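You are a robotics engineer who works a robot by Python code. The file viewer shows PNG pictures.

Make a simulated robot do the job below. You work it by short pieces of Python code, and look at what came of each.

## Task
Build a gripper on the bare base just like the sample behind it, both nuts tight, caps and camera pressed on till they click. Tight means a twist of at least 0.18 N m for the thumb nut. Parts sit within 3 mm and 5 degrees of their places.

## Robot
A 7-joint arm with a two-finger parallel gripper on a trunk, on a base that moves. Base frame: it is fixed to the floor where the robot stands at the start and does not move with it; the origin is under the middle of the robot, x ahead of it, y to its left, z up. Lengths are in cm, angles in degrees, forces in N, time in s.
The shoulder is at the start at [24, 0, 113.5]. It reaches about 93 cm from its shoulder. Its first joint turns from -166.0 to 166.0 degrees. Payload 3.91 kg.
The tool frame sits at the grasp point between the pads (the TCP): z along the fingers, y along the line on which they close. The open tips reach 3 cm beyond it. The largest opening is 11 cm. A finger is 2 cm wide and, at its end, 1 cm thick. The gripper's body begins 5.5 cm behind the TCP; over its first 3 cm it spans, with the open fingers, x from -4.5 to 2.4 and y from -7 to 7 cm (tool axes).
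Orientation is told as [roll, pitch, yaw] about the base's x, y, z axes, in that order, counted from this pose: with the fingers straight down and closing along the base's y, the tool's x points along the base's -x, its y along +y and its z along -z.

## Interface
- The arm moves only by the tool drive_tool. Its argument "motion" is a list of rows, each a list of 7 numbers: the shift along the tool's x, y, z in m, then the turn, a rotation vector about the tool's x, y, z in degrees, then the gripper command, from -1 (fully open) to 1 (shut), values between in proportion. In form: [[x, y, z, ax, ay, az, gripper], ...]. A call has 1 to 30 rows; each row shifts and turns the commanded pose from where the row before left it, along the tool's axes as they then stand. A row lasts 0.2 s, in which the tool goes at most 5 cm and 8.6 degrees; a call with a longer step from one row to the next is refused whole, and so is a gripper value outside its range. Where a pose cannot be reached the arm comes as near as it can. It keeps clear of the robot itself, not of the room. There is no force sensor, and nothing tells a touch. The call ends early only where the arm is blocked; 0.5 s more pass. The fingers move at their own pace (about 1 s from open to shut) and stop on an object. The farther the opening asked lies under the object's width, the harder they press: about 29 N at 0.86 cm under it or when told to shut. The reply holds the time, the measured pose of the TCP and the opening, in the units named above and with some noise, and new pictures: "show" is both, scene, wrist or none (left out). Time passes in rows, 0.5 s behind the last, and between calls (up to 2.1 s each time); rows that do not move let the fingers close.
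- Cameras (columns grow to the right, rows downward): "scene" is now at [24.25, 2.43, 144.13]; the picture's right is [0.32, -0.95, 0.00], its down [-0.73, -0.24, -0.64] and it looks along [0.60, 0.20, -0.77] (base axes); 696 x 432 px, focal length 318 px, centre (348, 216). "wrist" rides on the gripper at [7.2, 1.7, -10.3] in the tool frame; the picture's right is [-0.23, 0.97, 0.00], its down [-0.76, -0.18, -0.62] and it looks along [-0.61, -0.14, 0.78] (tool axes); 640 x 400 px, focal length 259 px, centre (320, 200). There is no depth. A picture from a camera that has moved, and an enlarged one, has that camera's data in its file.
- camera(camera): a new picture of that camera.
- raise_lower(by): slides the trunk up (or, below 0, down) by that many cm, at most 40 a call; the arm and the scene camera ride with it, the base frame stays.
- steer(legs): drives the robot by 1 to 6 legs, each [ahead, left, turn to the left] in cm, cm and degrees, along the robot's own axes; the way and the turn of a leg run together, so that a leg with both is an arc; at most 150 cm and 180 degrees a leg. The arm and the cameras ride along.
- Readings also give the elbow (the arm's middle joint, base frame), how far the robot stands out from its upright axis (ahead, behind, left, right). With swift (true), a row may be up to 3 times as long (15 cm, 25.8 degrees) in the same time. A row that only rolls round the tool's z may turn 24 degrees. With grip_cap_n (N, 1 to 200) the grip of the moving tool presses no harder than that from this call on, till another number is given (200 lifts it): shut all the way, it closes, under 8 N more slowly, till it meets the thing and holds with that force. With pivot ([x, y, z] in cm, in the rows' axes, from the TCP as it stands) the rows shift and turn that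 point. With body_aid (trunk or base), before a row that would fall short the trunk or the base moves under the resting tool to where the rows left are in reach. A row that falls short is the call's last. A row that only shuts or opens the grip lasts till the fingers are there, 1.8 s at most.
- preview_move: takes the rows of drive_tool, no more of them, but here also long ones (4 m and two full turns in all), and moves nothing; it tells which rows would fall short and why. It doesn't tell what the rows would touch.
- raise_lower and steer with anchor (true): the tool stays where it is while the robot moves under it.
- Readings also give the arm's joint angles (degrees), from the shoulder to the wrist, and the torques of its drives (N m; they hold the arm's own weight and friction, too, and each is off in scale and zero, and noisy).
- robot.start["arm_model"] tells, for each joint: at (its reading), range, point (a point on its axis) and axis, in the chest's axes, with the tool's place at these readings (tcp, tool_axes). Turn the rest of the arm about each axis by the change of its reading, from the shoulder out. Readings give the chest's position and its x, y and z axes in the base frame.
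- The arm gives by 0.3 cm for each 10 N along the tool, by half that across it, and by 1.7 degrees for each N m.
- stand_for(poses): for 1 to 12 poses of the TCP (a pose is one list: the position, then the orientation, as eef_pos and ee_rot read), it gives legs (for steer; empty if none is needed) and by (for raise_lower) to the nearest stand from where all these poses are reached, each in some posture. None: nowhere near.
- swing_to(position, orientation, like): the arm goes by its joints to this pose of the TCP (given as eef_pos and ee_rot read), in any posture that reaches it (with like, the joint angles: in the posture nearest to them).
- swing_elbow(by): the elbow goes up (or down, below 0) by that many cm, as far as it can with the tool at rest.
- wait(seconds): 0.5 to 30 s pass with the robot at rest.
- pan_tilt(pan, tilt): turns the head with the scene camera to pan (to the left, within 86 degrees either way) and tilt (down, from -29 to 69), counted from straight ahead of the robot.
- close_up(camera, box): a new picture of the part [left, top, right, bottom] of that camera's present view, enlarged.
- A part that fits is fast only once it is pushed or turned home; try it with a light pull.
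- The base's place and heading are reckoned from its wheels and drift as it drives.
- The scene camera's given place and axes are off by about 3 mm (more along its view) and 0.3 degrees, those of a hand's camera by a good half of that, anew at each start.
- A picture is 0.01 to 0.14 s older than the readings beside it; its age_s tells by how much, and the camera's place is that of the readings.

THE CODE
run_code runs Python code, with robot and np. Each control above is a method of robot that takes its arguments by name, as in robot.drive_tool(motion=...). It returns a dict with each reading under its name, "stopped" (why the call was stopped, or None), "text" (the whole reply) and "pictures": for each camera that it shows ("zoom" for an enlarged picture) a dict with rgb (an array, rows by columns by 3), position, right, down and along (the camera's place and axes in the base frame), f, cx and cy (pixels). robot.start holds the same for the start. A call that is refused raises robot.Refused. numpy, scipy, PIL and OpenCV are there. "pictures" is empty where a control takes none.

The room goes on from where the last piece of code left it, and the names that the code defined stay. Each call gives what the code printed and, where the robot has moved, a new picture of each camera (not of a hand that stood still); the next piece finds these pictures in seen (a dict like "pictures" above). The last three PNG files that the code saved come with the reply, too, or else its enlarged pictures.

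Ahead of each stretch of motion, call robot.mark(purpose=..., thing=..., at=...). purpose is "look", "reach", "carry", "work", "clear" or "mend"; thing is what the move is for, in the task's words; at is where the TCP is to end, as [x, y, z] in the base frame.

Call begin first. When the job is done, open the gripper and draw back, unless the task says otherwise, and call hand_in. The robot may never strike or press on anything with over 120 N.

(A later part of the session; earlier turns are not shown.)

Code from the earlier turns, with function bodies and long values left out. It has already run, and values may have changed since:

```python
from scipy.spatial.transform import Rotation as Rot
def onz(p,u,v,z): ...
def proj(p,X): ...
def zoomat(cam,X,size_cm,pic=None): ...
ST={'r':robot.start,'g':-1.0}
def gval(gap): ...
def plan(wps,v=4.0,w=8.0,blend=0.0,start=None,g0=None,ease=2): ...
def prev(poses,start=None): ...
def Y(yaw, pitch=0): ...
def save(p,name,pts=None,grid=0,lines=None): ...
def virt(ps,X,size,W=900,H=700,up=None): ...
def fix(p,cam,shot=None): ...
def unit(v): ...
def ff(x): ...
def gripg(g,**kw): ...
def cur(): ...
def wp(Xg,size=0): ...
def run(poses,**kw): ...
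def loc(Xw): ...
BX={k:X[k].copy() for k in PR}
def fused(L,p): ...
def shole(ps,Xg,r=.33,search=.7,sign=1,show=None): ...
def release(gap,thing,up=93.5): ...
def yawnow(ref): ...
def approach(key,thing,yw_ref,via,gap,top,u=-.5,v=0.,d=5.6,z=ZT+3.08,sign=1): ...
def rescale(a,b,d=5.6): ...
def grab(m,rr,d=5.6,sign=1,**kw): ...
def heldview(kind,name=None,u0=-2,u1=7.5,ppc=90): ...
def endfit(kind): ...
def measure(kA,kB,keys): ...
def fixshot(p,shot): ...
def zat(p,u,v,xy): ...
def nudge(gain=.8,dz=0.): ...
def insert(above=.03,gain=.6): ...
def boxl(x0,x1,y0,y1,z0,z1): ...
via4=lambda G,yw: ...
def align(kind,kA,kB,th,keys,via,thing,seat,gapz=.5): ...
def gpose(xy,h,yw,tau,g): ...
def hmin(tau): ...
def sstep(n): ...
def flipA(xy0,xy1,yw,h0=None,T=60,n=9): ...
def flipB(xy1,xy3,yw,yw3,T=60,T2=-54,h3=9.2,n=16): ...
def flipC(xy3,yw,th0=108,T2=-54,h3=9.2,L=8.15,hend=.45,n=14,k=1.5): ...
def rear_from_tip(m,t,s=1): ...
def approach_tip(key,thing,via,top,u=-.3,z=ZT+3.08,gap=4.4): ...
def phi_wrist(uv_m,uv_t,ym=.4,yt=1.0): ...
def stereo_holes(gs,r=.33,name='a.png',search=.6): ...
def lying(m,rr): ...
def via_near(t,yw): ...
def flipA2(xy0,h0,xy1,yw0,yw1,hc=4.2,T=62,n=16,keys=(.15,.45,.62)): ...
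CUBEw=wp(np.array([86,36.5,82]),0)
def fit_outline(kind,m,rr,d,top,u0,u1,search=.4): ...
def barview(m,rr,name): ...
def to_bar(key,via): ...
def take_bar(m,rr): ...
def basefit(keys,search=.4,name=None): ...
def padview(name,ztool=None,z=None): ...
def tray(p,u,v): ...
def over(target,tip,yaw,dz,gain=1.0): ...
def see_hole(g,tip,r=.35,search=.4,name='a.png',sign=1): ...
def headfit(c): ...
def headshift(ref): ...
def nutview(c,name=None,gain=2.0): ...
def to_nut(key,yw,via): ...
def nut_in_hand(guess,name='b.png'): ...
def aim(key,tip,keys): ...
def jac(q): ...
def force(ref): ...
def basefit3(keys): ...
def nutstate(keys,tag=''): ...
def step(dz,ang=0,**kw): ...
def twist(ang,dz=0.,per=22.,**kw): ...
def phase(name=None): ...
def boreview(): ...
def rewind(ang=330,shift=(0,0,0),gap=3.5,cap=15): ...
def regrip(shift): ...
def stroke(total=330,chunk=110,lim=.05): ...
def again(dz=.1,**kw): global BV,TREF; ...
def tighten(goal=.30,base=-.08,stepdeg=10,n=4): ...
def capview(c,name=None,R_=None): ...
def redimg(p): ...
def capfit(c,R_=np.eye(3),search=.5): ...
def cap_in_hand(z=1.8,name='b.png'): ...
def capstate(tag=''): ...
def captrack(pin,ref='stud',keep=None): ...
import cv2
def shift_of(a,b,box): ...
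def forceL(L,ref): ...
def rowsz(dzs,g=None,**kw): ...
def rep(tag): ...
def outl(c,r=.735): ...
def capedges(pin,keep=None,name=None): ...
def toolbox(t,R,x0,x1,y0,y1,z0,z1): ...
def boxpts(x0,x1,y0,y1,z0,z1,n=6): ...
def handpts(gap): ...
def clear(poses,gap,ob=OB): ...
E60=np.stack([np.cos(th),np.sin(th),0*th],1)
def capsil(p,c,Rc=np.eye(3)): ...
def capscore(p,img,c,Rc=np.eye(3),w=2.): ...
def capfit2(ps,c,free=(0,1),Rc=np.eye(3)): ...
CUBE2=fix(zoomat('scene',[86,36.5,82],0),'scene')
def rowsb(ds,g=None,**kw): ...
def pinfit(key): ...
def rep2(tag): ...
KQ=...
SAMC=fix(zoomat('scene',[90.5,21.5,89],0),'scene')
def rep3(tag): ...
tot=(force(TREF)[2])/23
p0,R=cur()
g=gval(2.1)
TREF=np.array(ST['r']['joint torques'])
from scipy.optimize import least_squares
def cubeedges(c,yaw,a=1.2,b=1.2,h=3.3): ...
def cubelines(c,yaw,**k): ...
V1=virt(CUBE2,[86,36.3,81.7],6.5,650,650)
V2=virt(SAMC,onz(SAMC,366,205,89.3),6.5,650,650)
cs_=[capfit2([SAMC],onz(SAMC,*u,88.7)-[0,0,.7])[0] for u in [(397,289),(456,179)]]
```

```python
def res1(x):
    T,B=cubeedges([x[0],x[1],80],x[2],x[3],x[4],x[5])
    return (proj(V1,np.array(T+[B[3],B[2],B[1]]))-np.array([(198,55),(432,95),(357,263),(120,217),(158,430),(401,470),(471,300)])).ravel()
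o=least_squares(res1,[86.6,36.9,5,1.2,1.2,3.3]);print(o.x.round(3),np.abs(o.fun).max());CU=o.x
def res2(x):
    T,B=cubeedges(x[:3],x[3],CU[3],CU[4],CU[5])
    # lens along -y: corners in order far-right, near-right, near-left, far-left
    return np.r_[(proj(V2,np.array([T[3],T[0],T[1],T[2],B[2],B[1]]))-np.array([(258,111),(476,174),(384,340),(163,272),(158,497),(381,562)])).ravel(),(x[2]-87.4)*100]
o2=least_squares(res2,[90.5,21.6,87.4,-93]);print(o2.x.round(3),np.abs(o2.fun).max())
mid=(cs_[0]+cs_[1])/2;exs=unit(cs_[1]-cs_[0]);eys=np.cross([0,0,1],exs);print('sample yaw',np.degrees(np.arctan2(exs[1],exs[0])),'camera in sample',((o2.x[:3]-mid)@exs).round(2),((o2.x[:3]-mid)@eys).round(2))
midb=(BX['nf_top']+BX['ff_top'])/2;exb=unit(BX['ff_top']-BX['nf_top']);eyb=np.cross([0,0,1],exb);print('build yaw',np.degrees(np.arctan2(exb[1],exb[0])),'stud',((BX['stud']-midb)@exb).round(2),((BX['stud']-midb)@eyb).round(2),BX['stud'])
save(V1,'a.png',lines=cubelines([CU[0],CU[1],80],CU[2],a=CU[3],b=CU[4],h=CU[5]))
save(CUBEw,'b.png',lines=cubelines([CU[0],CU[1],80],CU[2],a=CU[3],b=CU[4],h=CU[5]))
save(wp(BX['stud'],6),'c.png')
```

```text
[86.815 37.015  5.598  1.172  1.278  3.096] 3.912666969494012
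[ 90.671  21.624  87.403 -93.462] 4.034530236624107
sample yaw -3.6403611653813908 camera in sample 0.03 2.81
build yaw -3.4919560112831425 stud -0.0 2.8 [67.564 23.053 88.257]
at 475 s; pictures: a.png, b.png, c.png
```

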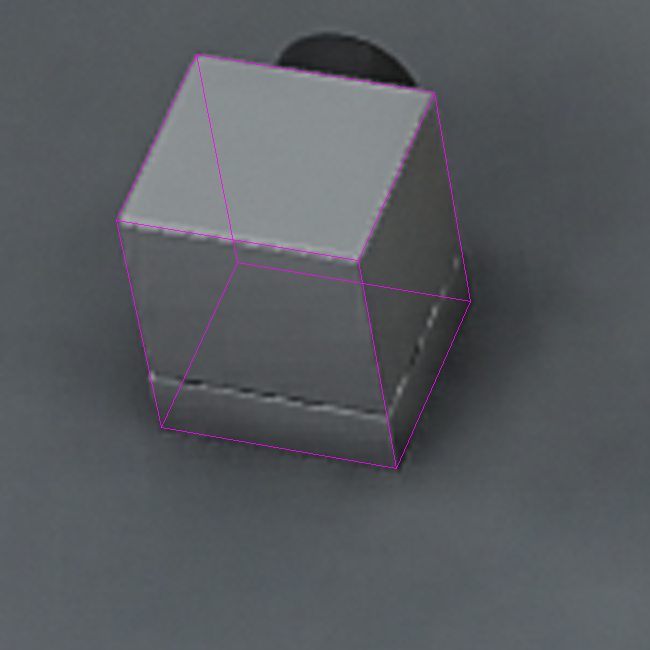

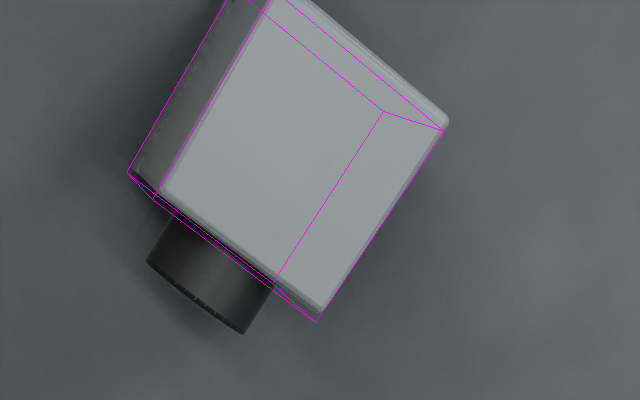

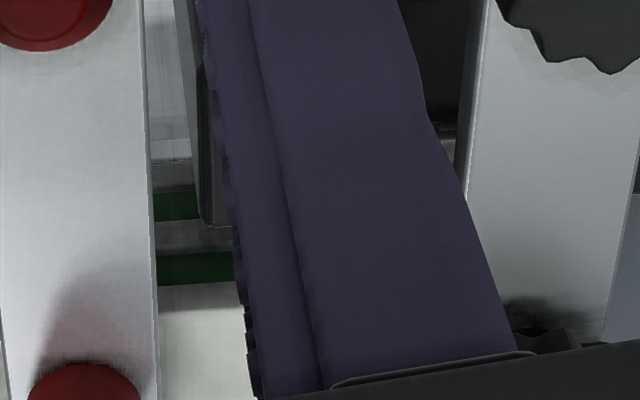

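```python
CC=np.array([86.77,37.0,80.0]);CY=5.6;Rk=Y(180+CY);tk=CC+[0,0,4.55];g=gval(4.4)
p0,R=cur()
wps=[(p0+[0,0,2.2],Y(8),gval(3.0),1.8),(p0+[1.5,1.2,3.4],Y(30),gval(3.2))]+[([73,27.5,95.8],Y(90),gval(3.8)),([82,35,94.5],Y(150),g),([86.5,36.9,90.8],Y(183),g),(tk+[0,0,3.2],Rk,g,2)]
ps=plan(wps,v=4.2,w=8.3,blend=.6);cl=clear(ps,4.4);print({k:v[1:].min() for k,v in cl.items()},cl['build'][:6]);r=prev(ps)
if 'every row' in r['text'] and cl['sample'].min()>1.5:
    robot.mark(purpose='reach',thing='camera',at=list(map(float,tk)))
    run(ps)
    Wk=wp(CC+[0,0,1.6],7);save(Wk,'a.png',lines=cubelines(CC,CY,a=1.2,b=1.28,h=3.15),grid=50)
    save(fix(zoomat('scene',[67.5,21,88],0),'scene'),'b.png')
```

```text
{'sign': np.float64(6.0), 'sample': np.float64(2.0), 'samplecam': np.float64(7.3), 'build': np.float64(0.9)} [0.  0.9 1.8 2.3 2.7 2.8]
26 every row is in reach
t 480.4 tcp [86.73 36.99 87.64] rpy [  -0.01   -0.26 -174.6 ] err [-0.04 -0.01 -0.11] [ 0.01 -0.26  0.2 ] gap 4.38 q [-70.3, 98.1, 109.1, 75.2, 76.8, 74.1, -7.0] stop None
at 480 s; pictures: scene, wrist, a.png, b.png
```

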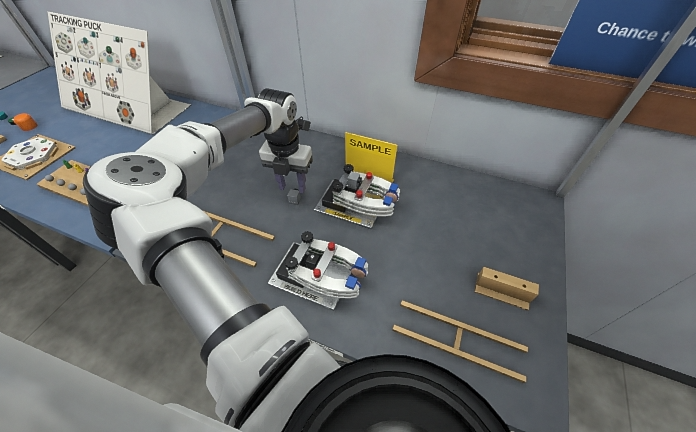

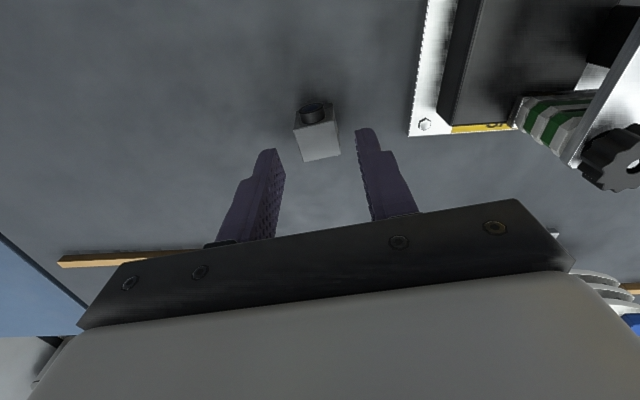

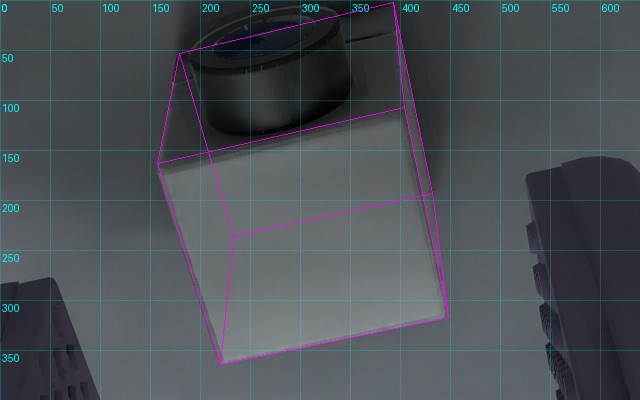

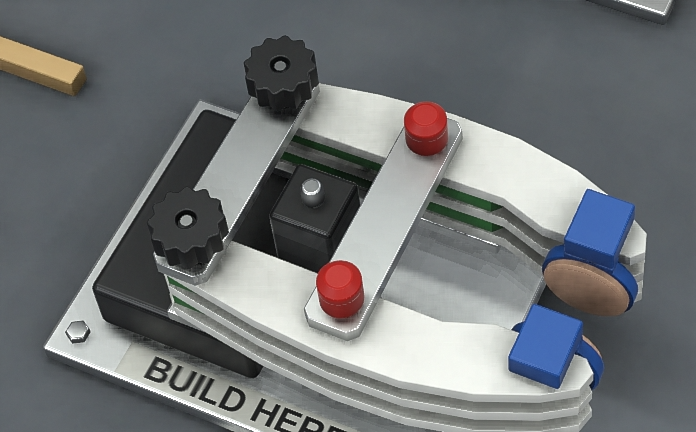

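```python
run(plan([(tk+[0.02,0,.05],Rk,None,1.5)],ease=1.5))
gripg(1.0)
Wk=wp(CC+[0,0,1.6],8);Vk=virt(Wk,CC+[.3,0,1.6],5.5,700,700);Sk=virt(fix(zoomat('scene',CC+[0,0,2],0),'scene'),CC+[0,0,1.6],6.5,700,700)
def boost(p,k=2.0): q=dict(p);q['rgb']=np.clip(p['rgb'].astype(float)*k,0,255).astype(np.uint8);return q
L_=cubelines(CC,CY,a=1.2,b=1.28,h=3.15)
save(boost(Vk),'a.png',lines=L_,grid=50);save(boost(Sk,1.6),'b.png',lines=L_,grid=50)
```

```text
t 481.7 tcp [86.89 36.98 84.58] rpy [  -0.11   -0.26 -174.58] err [ 0.1  -0.02 -0.02] [ 0.11 -0.26  0.18] gap 4.38 q [-69.4, 95.6, 110.8, 73.9, 78.4, 72.0, -7.0] stop None
t 482.6 tcp [86.76 36.97 84.58] gap 2.48 None
at 483 s; pictures: scene, wrist, a.png, b.png
```

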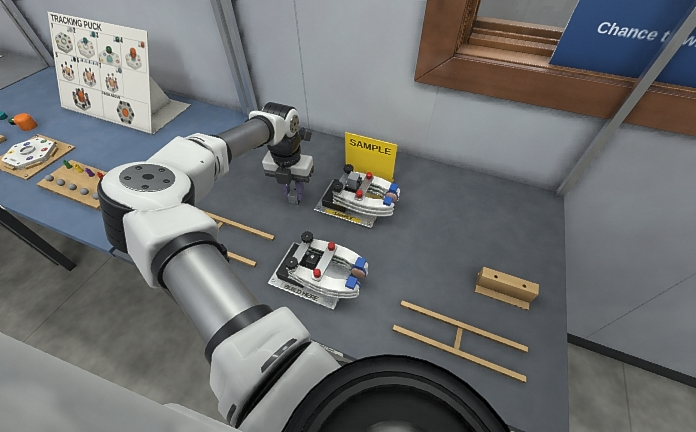

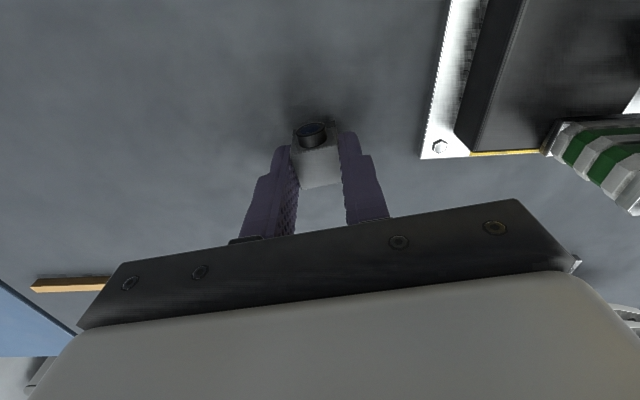

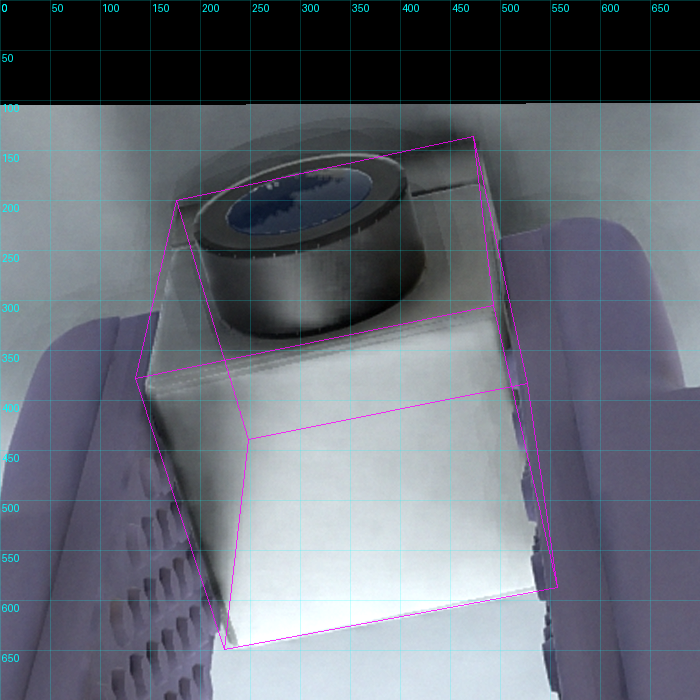

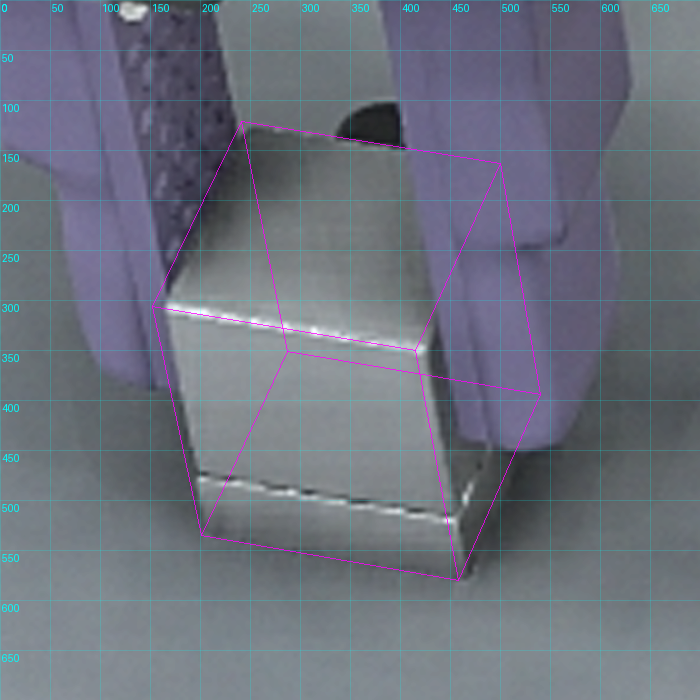

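```python
KB=loc(CC+[0,-.03,0]);KB[1]*=.5;print('in hand',KB)
Rs_=Y(86.5,-.2);ts=BX['stud']+[0,0,1.7]-Rs_@KB;print(ts)
p0,R=cur()
wps=[(p0+[0,0,3],R,None,2.2),([84.5,36,93],Y(172),None),([76,30,96.3],Y(130),None),([68.3,23.6,96.2],Y(92),None),(ts,Rs_,None,1.8)]
ps=plan(wps,v=4.2,w=8.3,blend=.6);cl=clear(ps,2.5);print({k:v[1:].min() for k,v in cl.items()},[round((p+R@KB)[2],1) for p,R,_ in ps],[np.round(p[:2]) for p,R,_ in ps][6:12]);r=prev(ps)
def capsoff():
    out=[]
    for k in ('nf_top','ff_top'):
        c0=np.array([*BX[k][:2],88.0]);W=wp(c0+[0,0,.8],0);c,sc=capfit2([W],c0);out.append(c-c0);print(k,(c-c0).round(3),sc)
    return np.mean(out,0)
if 'every row' in r['text'] and cl['sample'].min()>1.5:
    robot.mark(purpose='carry',thing='camera',at=list(map(float,ts-[0,0,2.55])))
    run(ps);d=capsoff();t,R=ST['T'];c=t+R@KB;print('offset',(c-BX['stud']-d).round(3))
    post=cubelines([*BX['stud'][:2],84.4],-93.5,a=1.1,b=1.1,h=3.0)[:1]
    save(boost(wp(BX['stud']+[0,-.5,.5],9),1.5),'a.png',lines=cubelines(c,-93.5,a=1.2,b=1.28,h=3.15)+post+[BX['stud']+E60*.24])
    save(boost(virt(fix(zoomat('scene',BX['stud'],0),'scene'),BX['stud']+[0,0,1],10,700,700),1.3),'b.png',lines=cubelines(c,-93.5,a=1.2,b=1.28,h=3.15)+post+[BX['stud']+E60*.24])
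```

```text
in hand [0.02  0.003 4.576]
[67.568 23.057 94.532]
{'sign': np.float64(5.7), 'sample': np.float64(2.4), 'samplecam': np.float64(7.0), 'build': np.float64(1.8)} [np.float64(80.5), np.float64(82.3), np.float64(85.0), np.float64(87.6), np.float64(89.0), np.float64(89.6), np.float64(90.3), np.float64(90.9), np.float64(91.5), np.float64(91.7), np.float64(91.7), np.float64(91.7), np.float64(91.6), np.float64(91.2), np.float64(90.3), np.float64(90.0)] [array([80., 33.]), array([78., 31.]), array([76., 30.]), array([75., 29.]), array([73., 28.]), array([71., 26.])]
16 every row is in reach
at 483 s; pictures: scene, wrist
```

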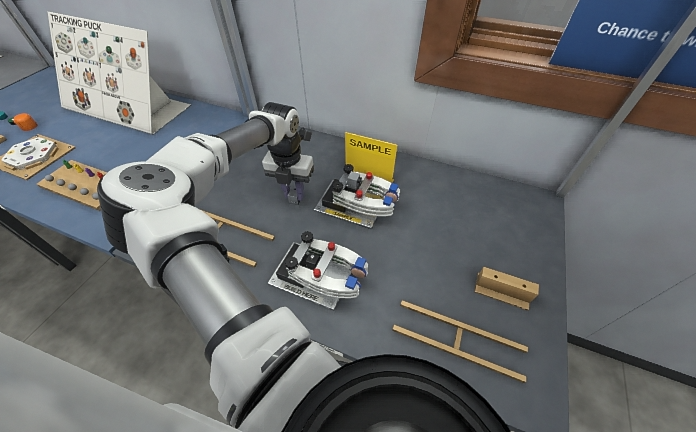

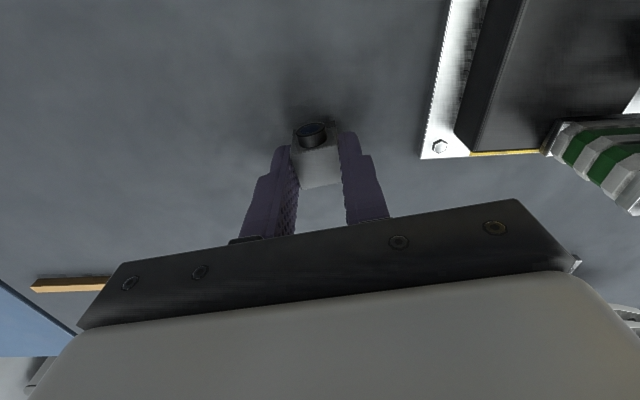

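```python
print(cl['sample'][:3])
robot.mark(purpose='carry',thing='camera',at=list(map(float,ts-[0,0,2.55])))
run(ps);d=capsoff();t,R=ST['T'];c=t+R@KB;print('offset',(c-BX['stud']-d).round(3))
post=cubelines([*BX['stud'][:2],84.4],-93.5,a=1.1,b=1.1,h=3.0)[:1]
save(boost(wp(BX['stud']+[0,-.5,.5],9),1.5),'a.png',lines=cubelines(c,-93.5,a=1.2,b=1.28,h=3.15)+post+[BX['stud']+E60*.24])
save(boost(virt(fix(zoomat('scene',BX['stud'],0),'scene'),BX['stud']+[0,0,1],10,700,700),1.3),'b.png',lines=cubelines(c,-93.5,a=1.2,b=1.28,h=3.15)+post+[BX['stud']+E60*.24])
```

```text
[1.4 2.8 3.7]
t 486.3 tcp [67.46 23.11 94.51] rpy [-0.45 -0.05 86.21] err [-0.11  0.05 -0.03] [0.45 0.15 0.29] gap 2.48 q [-98.9, 105.3, 94.7, 129.2, 81.1, 76.5, 65.3] stop None
nf_top [-0.047 -0.032  0.   ] 89.3
ff_top [-0.011 -0.035  0.   ] 85.1
offset [-0.046  0.068  1.673]
at 486 s; pictures: scene, wrist, a.png, b.png
```

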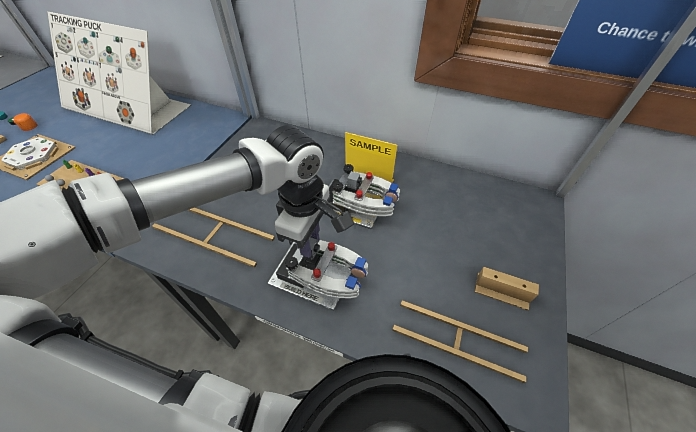

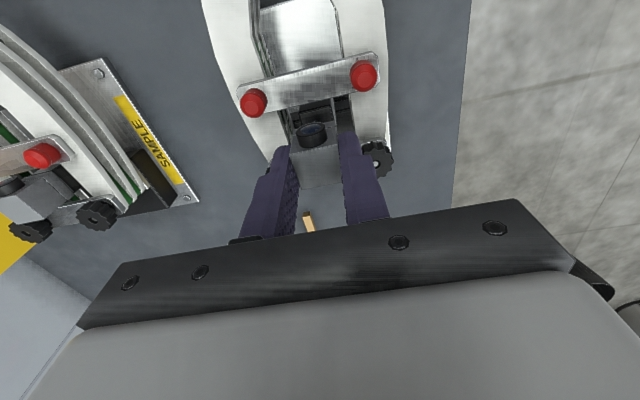

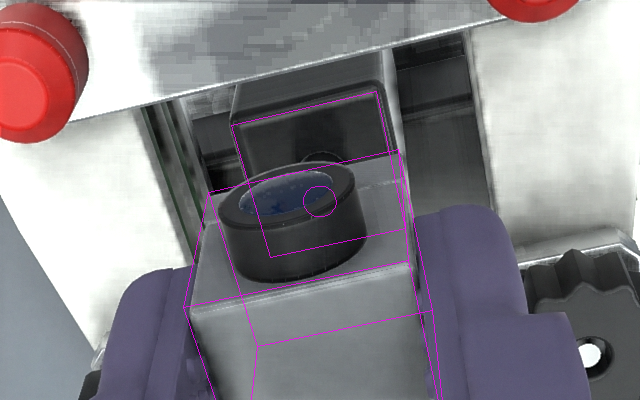

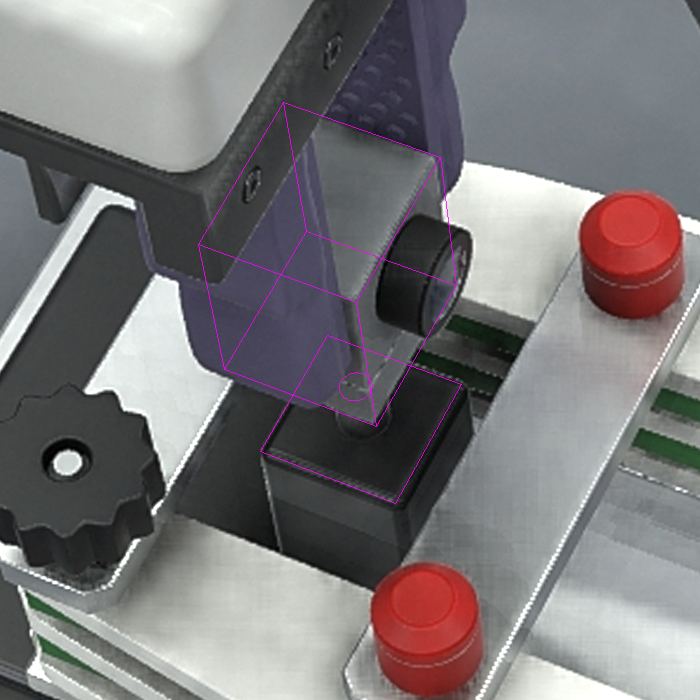

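```python
t,R=ST['T'];e=t+R@KB-BX['stud']-d;tgt=BX['stud']+d+[0,0,.2];tgt[:2]+=.25*e[:2]
run(plan([(tgt-Rs_@KB,Rs_,None,.9)],ease=1));d=capsoff();t,R=ST['T'];e=t+R@KB-BX['stud']-d;print('offset',e.round(3))
TREF=np.array(ST['r']['joint torques']);KK_=[]
def rep4(tag):
    rep(tag);t,R=ST['T'];print('    bottom',(t+R@KB).round(2))
    KK_.append(np.vstack([boost(virt(fix(zoomat('scene',BX['stud'],0),'scene'),BX['stud']+[0,-.3,0],5.5,330,330),1.4)['rgb'],boost(virt(wp(BX['stud']+[0,-1,0],0),BX['stud']+[0,-1,0],4.5,330,330),2)['rgb']]))
if np.linalg.norm(e[:2])<.12:
    robot.mark(purpose='work',thing='camera, press it on',at=list(map(float,t-[0,0,e[2]+.86])))
    rowsb([[-.5*e[0],-.5*e[1],-.3],.3,e[2]+.86-.6-.12,0]);rep4('down')
    save(np.hstack(KK_),'a.png')
```

```text
t 487.1 tcp [67.61 23.01 93.  ] rpy [ 0.24 -0.35 86.7 ] err [ 0.09 -0.04 -0.03] [-0.24 -0.15 -0.2 ] gap 2.48 q [-97.6, 104.6, 97.0, 128.9, 82.9, 75.9, 63.8] stop None
nf_top [-0.037 -0.028  0.   ] 84.6
ff_top [-0.022 -0.032  0.   ] 84.8
offset [ 0.056 -0.009  0.172]
down t 488.0 eef [67.61, 23.01, 92.28] fused [67.56 22.96 92.19] F [ 0.7 -0.2 -0.7] gap 2.48 None
    bottom [67.54 22.97 87.61]
at 488 s; pictures: scene, wrist, a.png
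```

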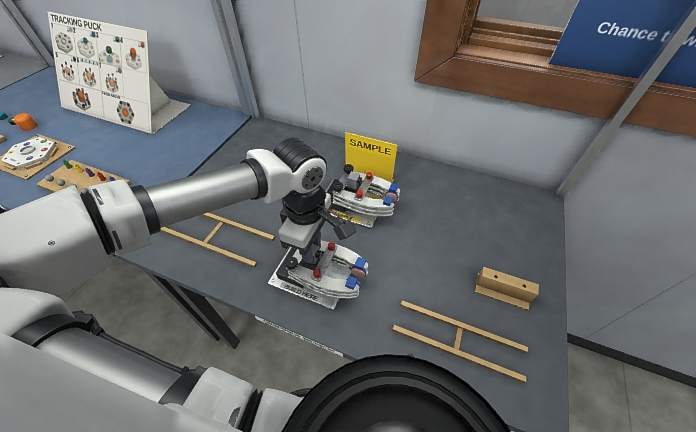

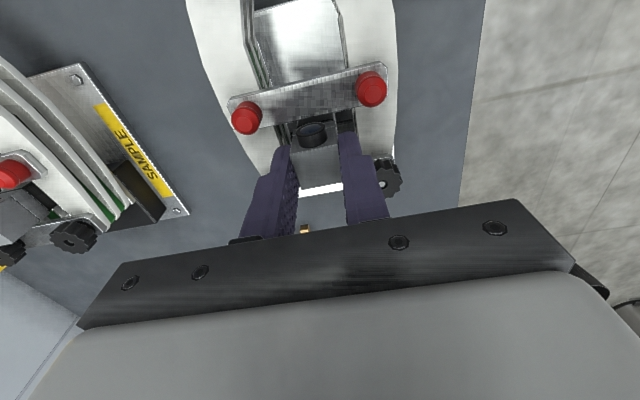

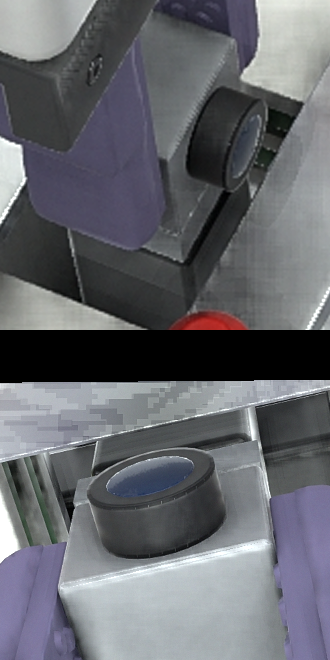

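```python
def sview(): return virt(fix(zoomat('scene',BX['stud'],0),'scene'),BX['stud']+[0,-1.2,0],10,800,800)
def tm(a,b,X,hw,sr=30):
    u,v=np.round(proj(a,np.array(X,float))).astype(int);A=a['rgb'][v-hw:v+hw,u-hw:u+hw].astype(np.float32);B=b['rgb'][v-hw-sr:v+hw+sr,u-hw-sr:u+hw+sr].astype(np.float32)
    m=cv2.matchTemplate(B,A,cv2.TM_CCOEFF_NORMED);j,i=np.unravel_index(m.argmax(),m.shape)
    f=lambda l,c,r:.5*(l-r)/(l-2*c+r)
    try: return np.array([i-sr+f(*m[j,i-1:i+2]),j-sr+f(*m[j-1:j+2,i])])
    except Exception: return np.array([np.nan,np.nan])
SV0=sview();LENS=BX['stud']+[-.1,-1.7,1.35]
kz=np.linalg.norm(proj(SV0,LENS)-proj(SV0,LENS+[0,0,1]))
def camh():
    b=sview();l=tm(SV0,b,LENS,40);c=(tm(SV0,b,BX['nf_top'],60)+tm(SV0,b,BX['ff_top'],60))/2;return np.round((l-c)/kz,3)
print(camh())
for i in range(5):
    rowsb([.3,0]);rep4('press');print('    camera sank',camh())
    if force(TREF)[2]>17: break
save(np.hstack(KK_[-4:]),'a.png')
```

```text
[ 0. -0.]
press t 488.5 eef [67.35, 23.02, 92.11] fused [67.51 22.98 92.09] F [ 0.9 -3.   4.6] gap 2.48 None
    bottom [67.5  22.97 87.52]
    camera sank [0.047 0.122]
press t 489.0 eef [67.35, 23.01, 92.11] fused [67.48 22.97 92.11] F [ 1.  -2.6 11.2] gap 2.48 None
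    bottom [67.48 22.96 87.53]
    camera sank [0.057 0.1  ]
press t 489.6 eef [67.35, 23.01, 92.11] fused [67.47 22.95 92.1 ] F [-0.7 -2.  23.5] gap 2.48 None
    bottom [67.46 22.94 87.52]
    camera sank [0.064 0.103]
at 490 s; pictures: scene, wrist, a.png
```

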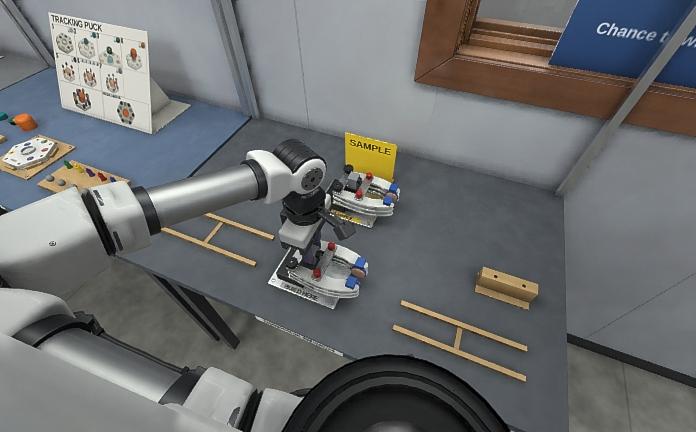

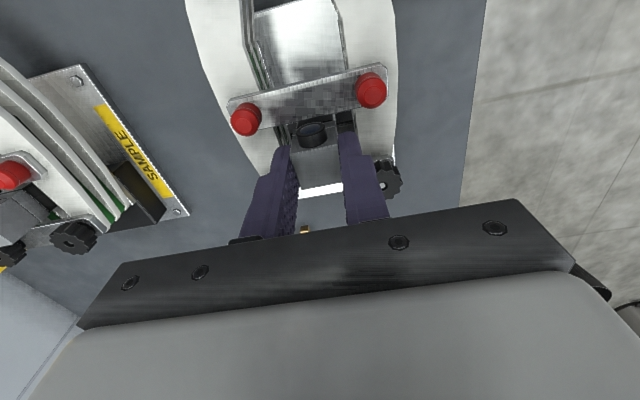

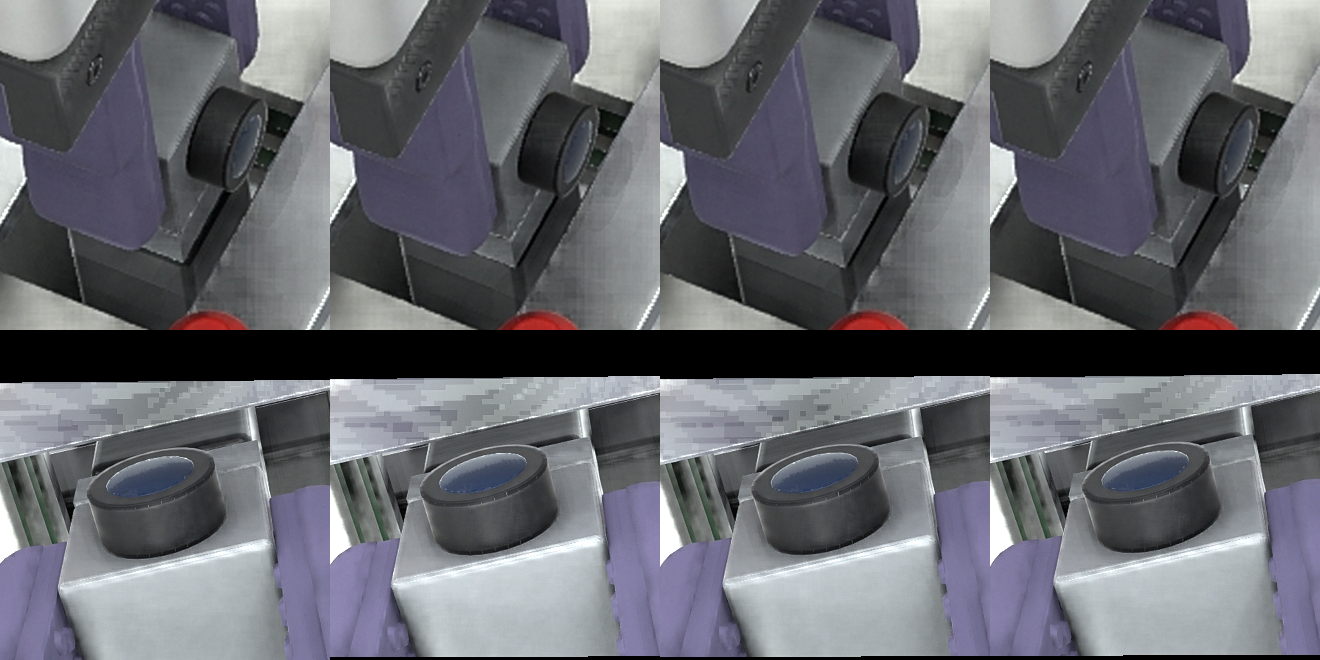

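```python
robot.mark(purpose='reach',thing='camera, fingertips on its top',at=[67.53,23.02,94.3])
rowsb([-.4,-.4,0]);rep('eased')
g=gval(3.2);rowsb([0,0],g=g);rep4('open');print('    camera sank',camh())
p0,R=cur();run(plan([([67.53,23.02,94.35],Y(86.5),None)],v=1.2,ease=1));print('    camera sank',camh())
gripg(1.0);TREF=np.array(ST['r']['joint torques']);rep4('above');print('    camera sank',camh())
robot.mark(purpose='work',thing='camera, press it on',at=[67.53,23.02,93.6])
rowsb([.35,.35,.2,0]);rep4('touch');print('    camera sank',camh())
for i in range(5):
    F=force(TREF)[2]
    if F>42: break
    rowsb([min(.5,max(.2,(47-F)/27)),0]);rep4('press');print('    camera sank',camh())
save(np.hstack([KK_[-6],KK_[-4],KK_[-2],KK_[-1]]),'a.png')
```

```text
eased t 490.3 eef [67.36, 23.02, 92.11] fused [67.48 23.   92.06] F [ 0.7 -3.   3.7] gap 2.48 None
open t 491.3 eef [67.55, 23.0, 91.96] fused [67.5  23.09 91.94] F [ 0.5  0.1 -0.2] gap 3.18 None
    bottom [67.49 23.08 87.37]
    camera sank [0.049 0.114]
t 492.5 tcp [67.52 23.07 94.38] rpy [ 0.08 -0.09 86.67] err [-0.01  0.05  0.03] [-0.08 -0.09 -0.17] gap 3.18 q [-98.4, 105.5, 95.0, 129.0, 80.9, 76.6, 64.5] stop None
    camera sank [0.053 0.119]
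t 493.3 tcp [67.54 23.07 94.39] gap 0.0 None
above t 493.3 eef [67.62, 23.11, 94.5] fused [67.54 23.07 94.39] F [0. 0. 0.] gap 0.0 None
    bottom [67.53 23.06 89.81]
    camera sank [0.059 0.101]
touch t 494.2 eef [67.52, 22.92, 93.77] fused [67.54 23.   93.64] F [-0.5 -0.4  5.4] gap 0.0 None
    bottom [67.53 23.   89.06]
    camera sank [0.049 0.142]
press t 494.7 eef [67.51, 22.92, 93.77] fused [67.52 22.99 93.71] F [-0.4  0.3 13.6] gap 0.0 None
    bottom [67.52 22.98 89.13]
    camera sank [0.075 0.064]
press t 495.2 eef [67.51, 22.92, 93.76] fused [67.56 22.96 93.66] F [-1.5  0.4 26. ] gap 0.0 None
    bottom [67.57 22.96 89.08]
    camera sank [0.054 0.125]
press t 495.7 eef [67.51, 22.92, 93.76] fused [67.51 22.96 93.7 ] F [-3.2  0.6 39.7] gap 0.0 None
    bottom [67.52 22.96 89.12]
    camera sank [0.037 0.162]
press t 496.2 eef [67.51, 22.91, 93.76] fused [67.49 22.95 93.7 ] F [-4.6  0.6 48.5] gap 0.0 None
    bottom [67.51 22.96 89.13]
    camera sank [0.051 0.14 ]
at 496 s; pictures: scene, wrist, a.png
```

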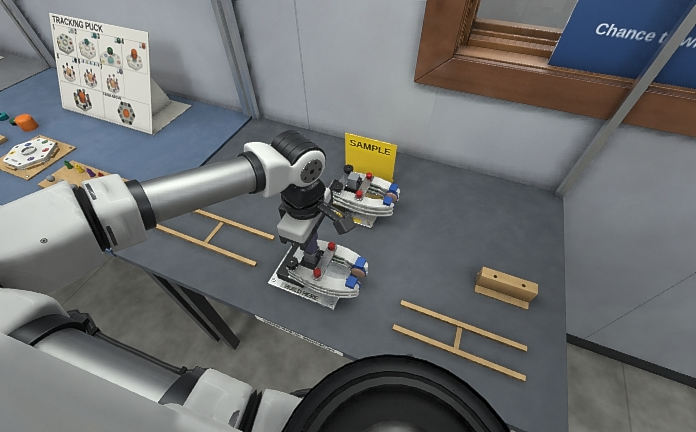

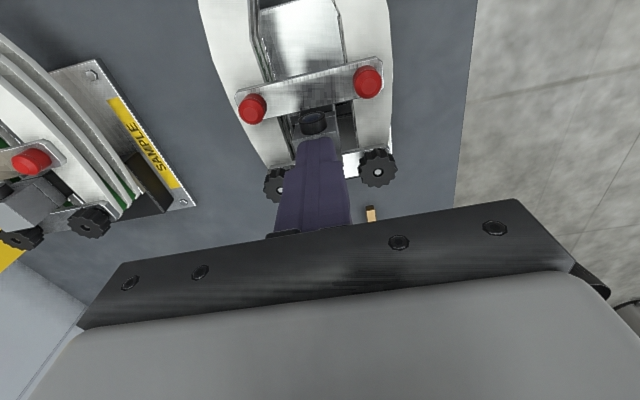

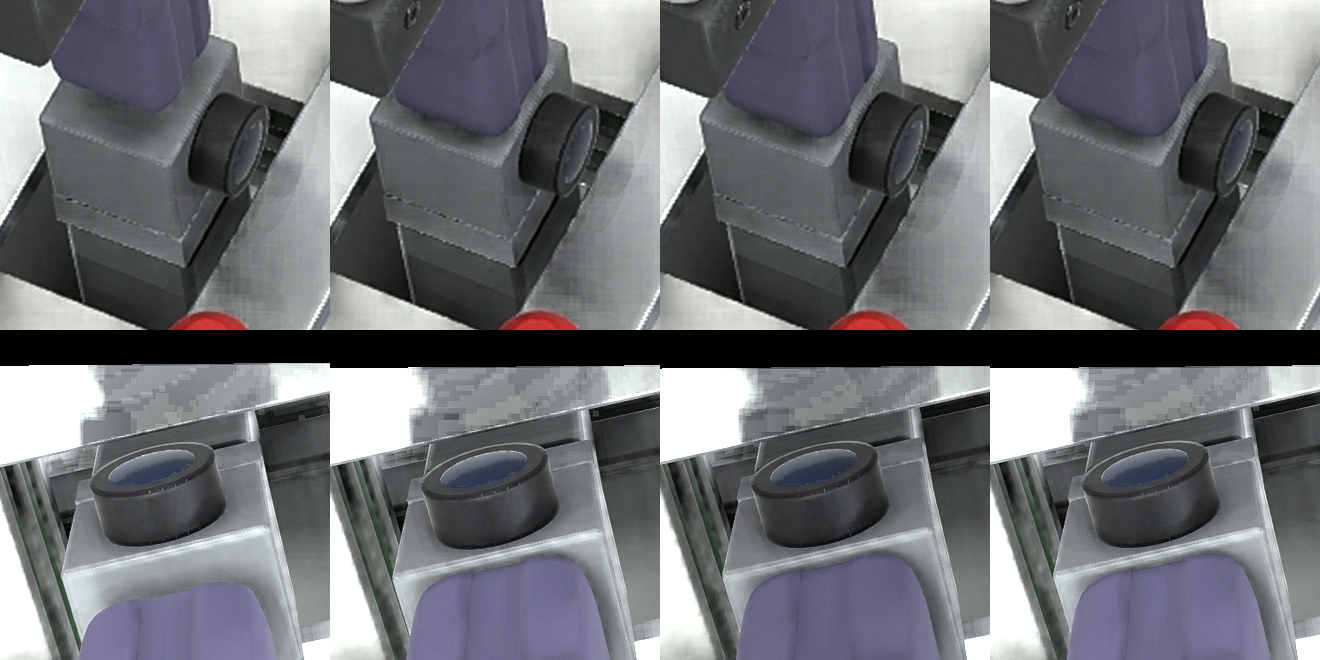

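```python
robot.mark(purpose='work',thing='camera, light pull',at=[67.53,23.02,92.9])
rowsb([-.75,-.75,-.65,0]);rep4('off')
g=gval(3.2);p0,R=cur()
rowsb([0,0,0],g=g)
p0,R=cur();run(plan([([67.53,23.03,92.6],Y(86.5),None)],v=1.0,ease=1));rep4('around');print('    camera sank',camh())
TREF=np.array(ST['r']['joint torques']);SV1=sview();W1=robot.close_up(camera='wrist',box=[240,80,400,180])['pictures']['zoom']
gripg(1.0,grip_cap_n=1);rep('gripped')
rowsb([-.13,-.13,-.12,0]);rep4('pulled');print('    camera sank',camh())
W2=robot.close_up(camera='wrist',box=[240,80,400,180])['pictures']['zoom']
save(np.hstack(KK_[-3:]),'a.png');save(np.hstack([boost(W1,1.6)['rgb'],boost(W2,1.6)['rgb']]),'b.png',grid=50)
```

```text
off t 497.3 eef [67.62, 23.0, 93.99] fused [67.58 23.   94.02] F [-0.2 -0.2  0.6] gap 0.0 None
    bottom [67.57 22.99 89.45]
t 499.5 tcp [67.7  23.19 92.55] rpy [ 0.13 -0.12 86.6 ] err [ 0.17  0.16 -0.05] [-0.13 -0.12 -0.1 ] gap 3.2 q [-97.6, 104.3, 97.7, 128.8, 83.4, 75.3, 64.1] stop None
around t 499.5 eef [67.71, 23.19, 92.52] fused [67.7  23.19 92.55] F [-0.2  0.3  0.6] gap 3.2 None
    bottom [67.68 23.18 87.98]
    camera sank [0.058 0.1  ]
t 501.0 tcp [67.59 23.1  92.52] gap 2.58 None
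gripped t 501.0 eef [67.65, 23.09, 92.52] fused [67.59 23.1  92.52] F [ 0.2 -0.1 -1.3] gap 2.58 None
pulled t 502.3 eef [67.51, 23.08, 92.9] fused [67.52 23.13 92.91] F [ 0.1 -0.4  0.4] gap 2.56 None
    bottom [67.52 23.13 88.34]
    camera sank [-0.001 -0.233]
at 502 s; pictures: scene, wrist, a.png, b.png
```

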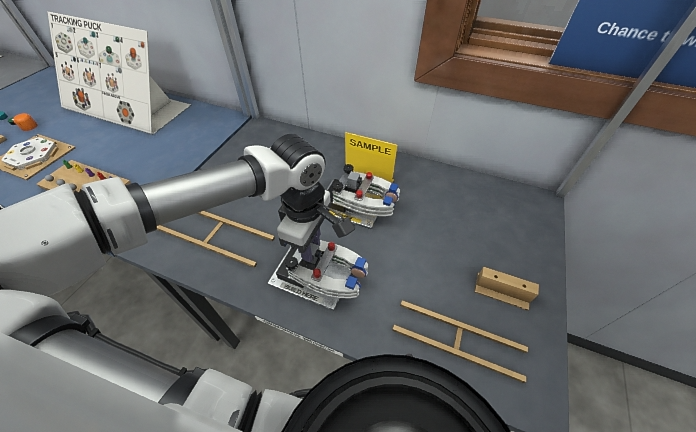

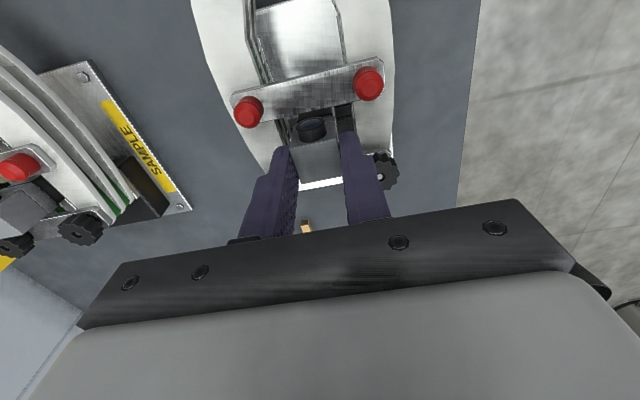

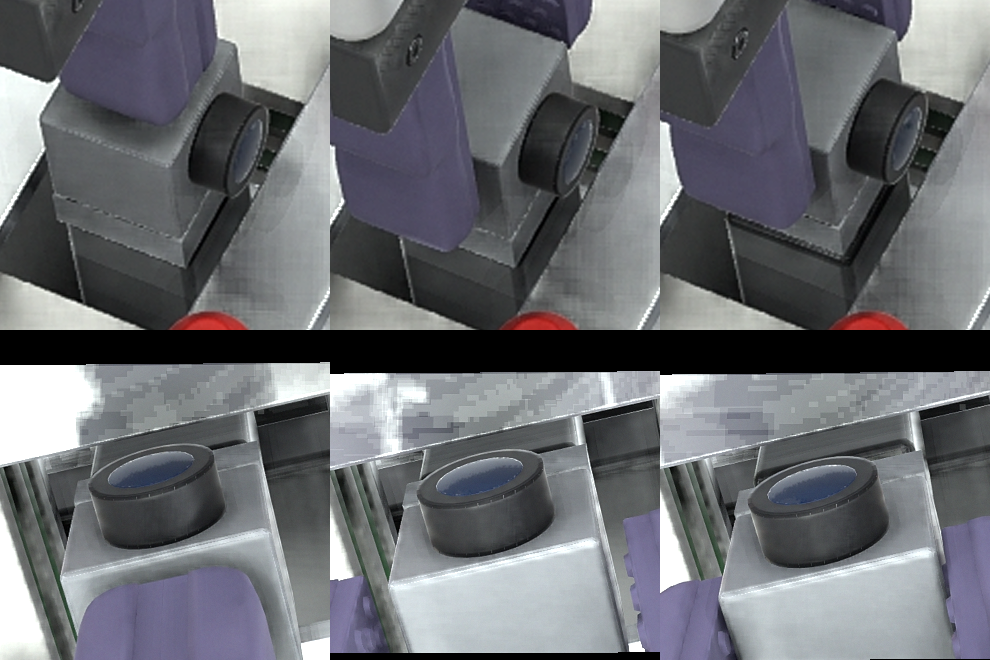

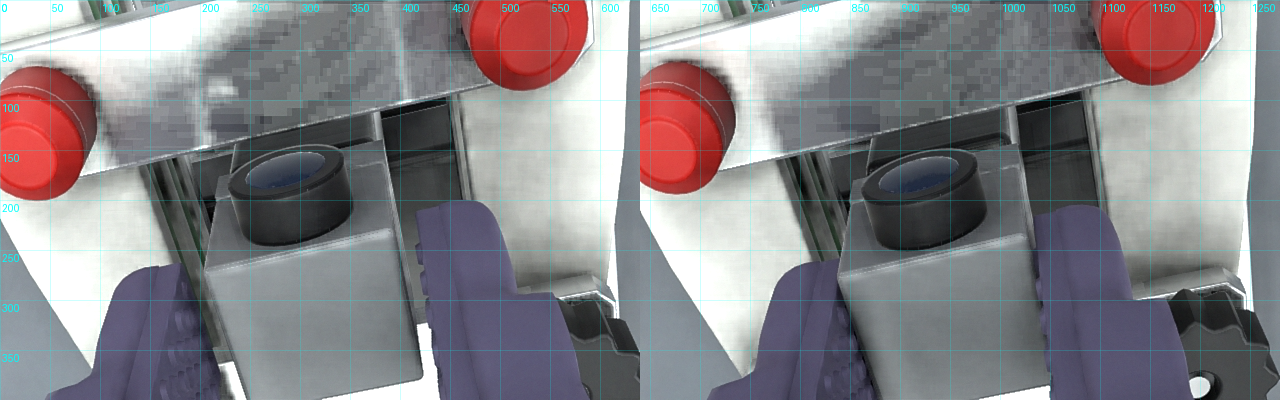

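```python
robot.mark(purpose='mend',thing='camera',at=[67.53,23.05,92.7])
rowsb([-.35,-.4,0,[0,-.04,-.4],.35,.22,0]);rep4('set');print('    camera sank',camh())
robot.mark(purpose='reach',thing='camera, fingertips on its top',at=[67.53,23.02,94.2])
gripg(gval(3.2),grip_cap_n=200);print('    camera sank',camh())
run(plan([([67.53,23.02,94.2],Y(86.5),None)],v=1.0,ease=1));gripg(1.0);rep4('above');print('    camera sank',camh())
def both():
    cur();return [virt(fix(zoomat('scene',BX['stud'],0),'scene'),BX['stud']+[0,-1.2,0],10,800,800),virt([wp(BX['stud']+[0,-1.5,0],0),wp(BX['stud']+[0,-1.5,0],14)],BX['stud']+[0,-1.5,0],8,800,800)]
BA=both();save(np.hstack([boost(b,1.5)['rgb'] for b in BA]),'a.png',grid=50)
```

```text
set t 503.8 eef [67.6, 23.03, 92.68] fused [67.6  23.03 92.63] F [-0.3  0.5  0. ] gap 2.56 None
    bottom [67.6  23.04 88.06]
    camera sank [0.116 0.026]
t 504.6 tcp [67.6  23.03 92.64] gap 3.19 None
    camera sank [0.103 0.007]
t 505.5 tcp [67.52 23.05 94.23] rpy [-0.09  0.25 86.48] err [-0.01  0.03  0.03] [0.09 0.25 0.02] gap 3.19 q [-98.5, 105.3, 95.3, 129.0, 80.9, 76.2, 64.9] stop None
t 506.5 tcp [67.52 23.06 94.23] gap 0.0 None
above t 506.5 eef [67.58, 23.04, 94.35] fused [67.52 23.06 94.23] F [ 0.3 -0.2 -0.4] gap 0.0 None
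    bottom [67.53 23.02 89.66]
    camera sank [0.106 0.014]
at 507 s; pictures: scene, wrist, a.png
```

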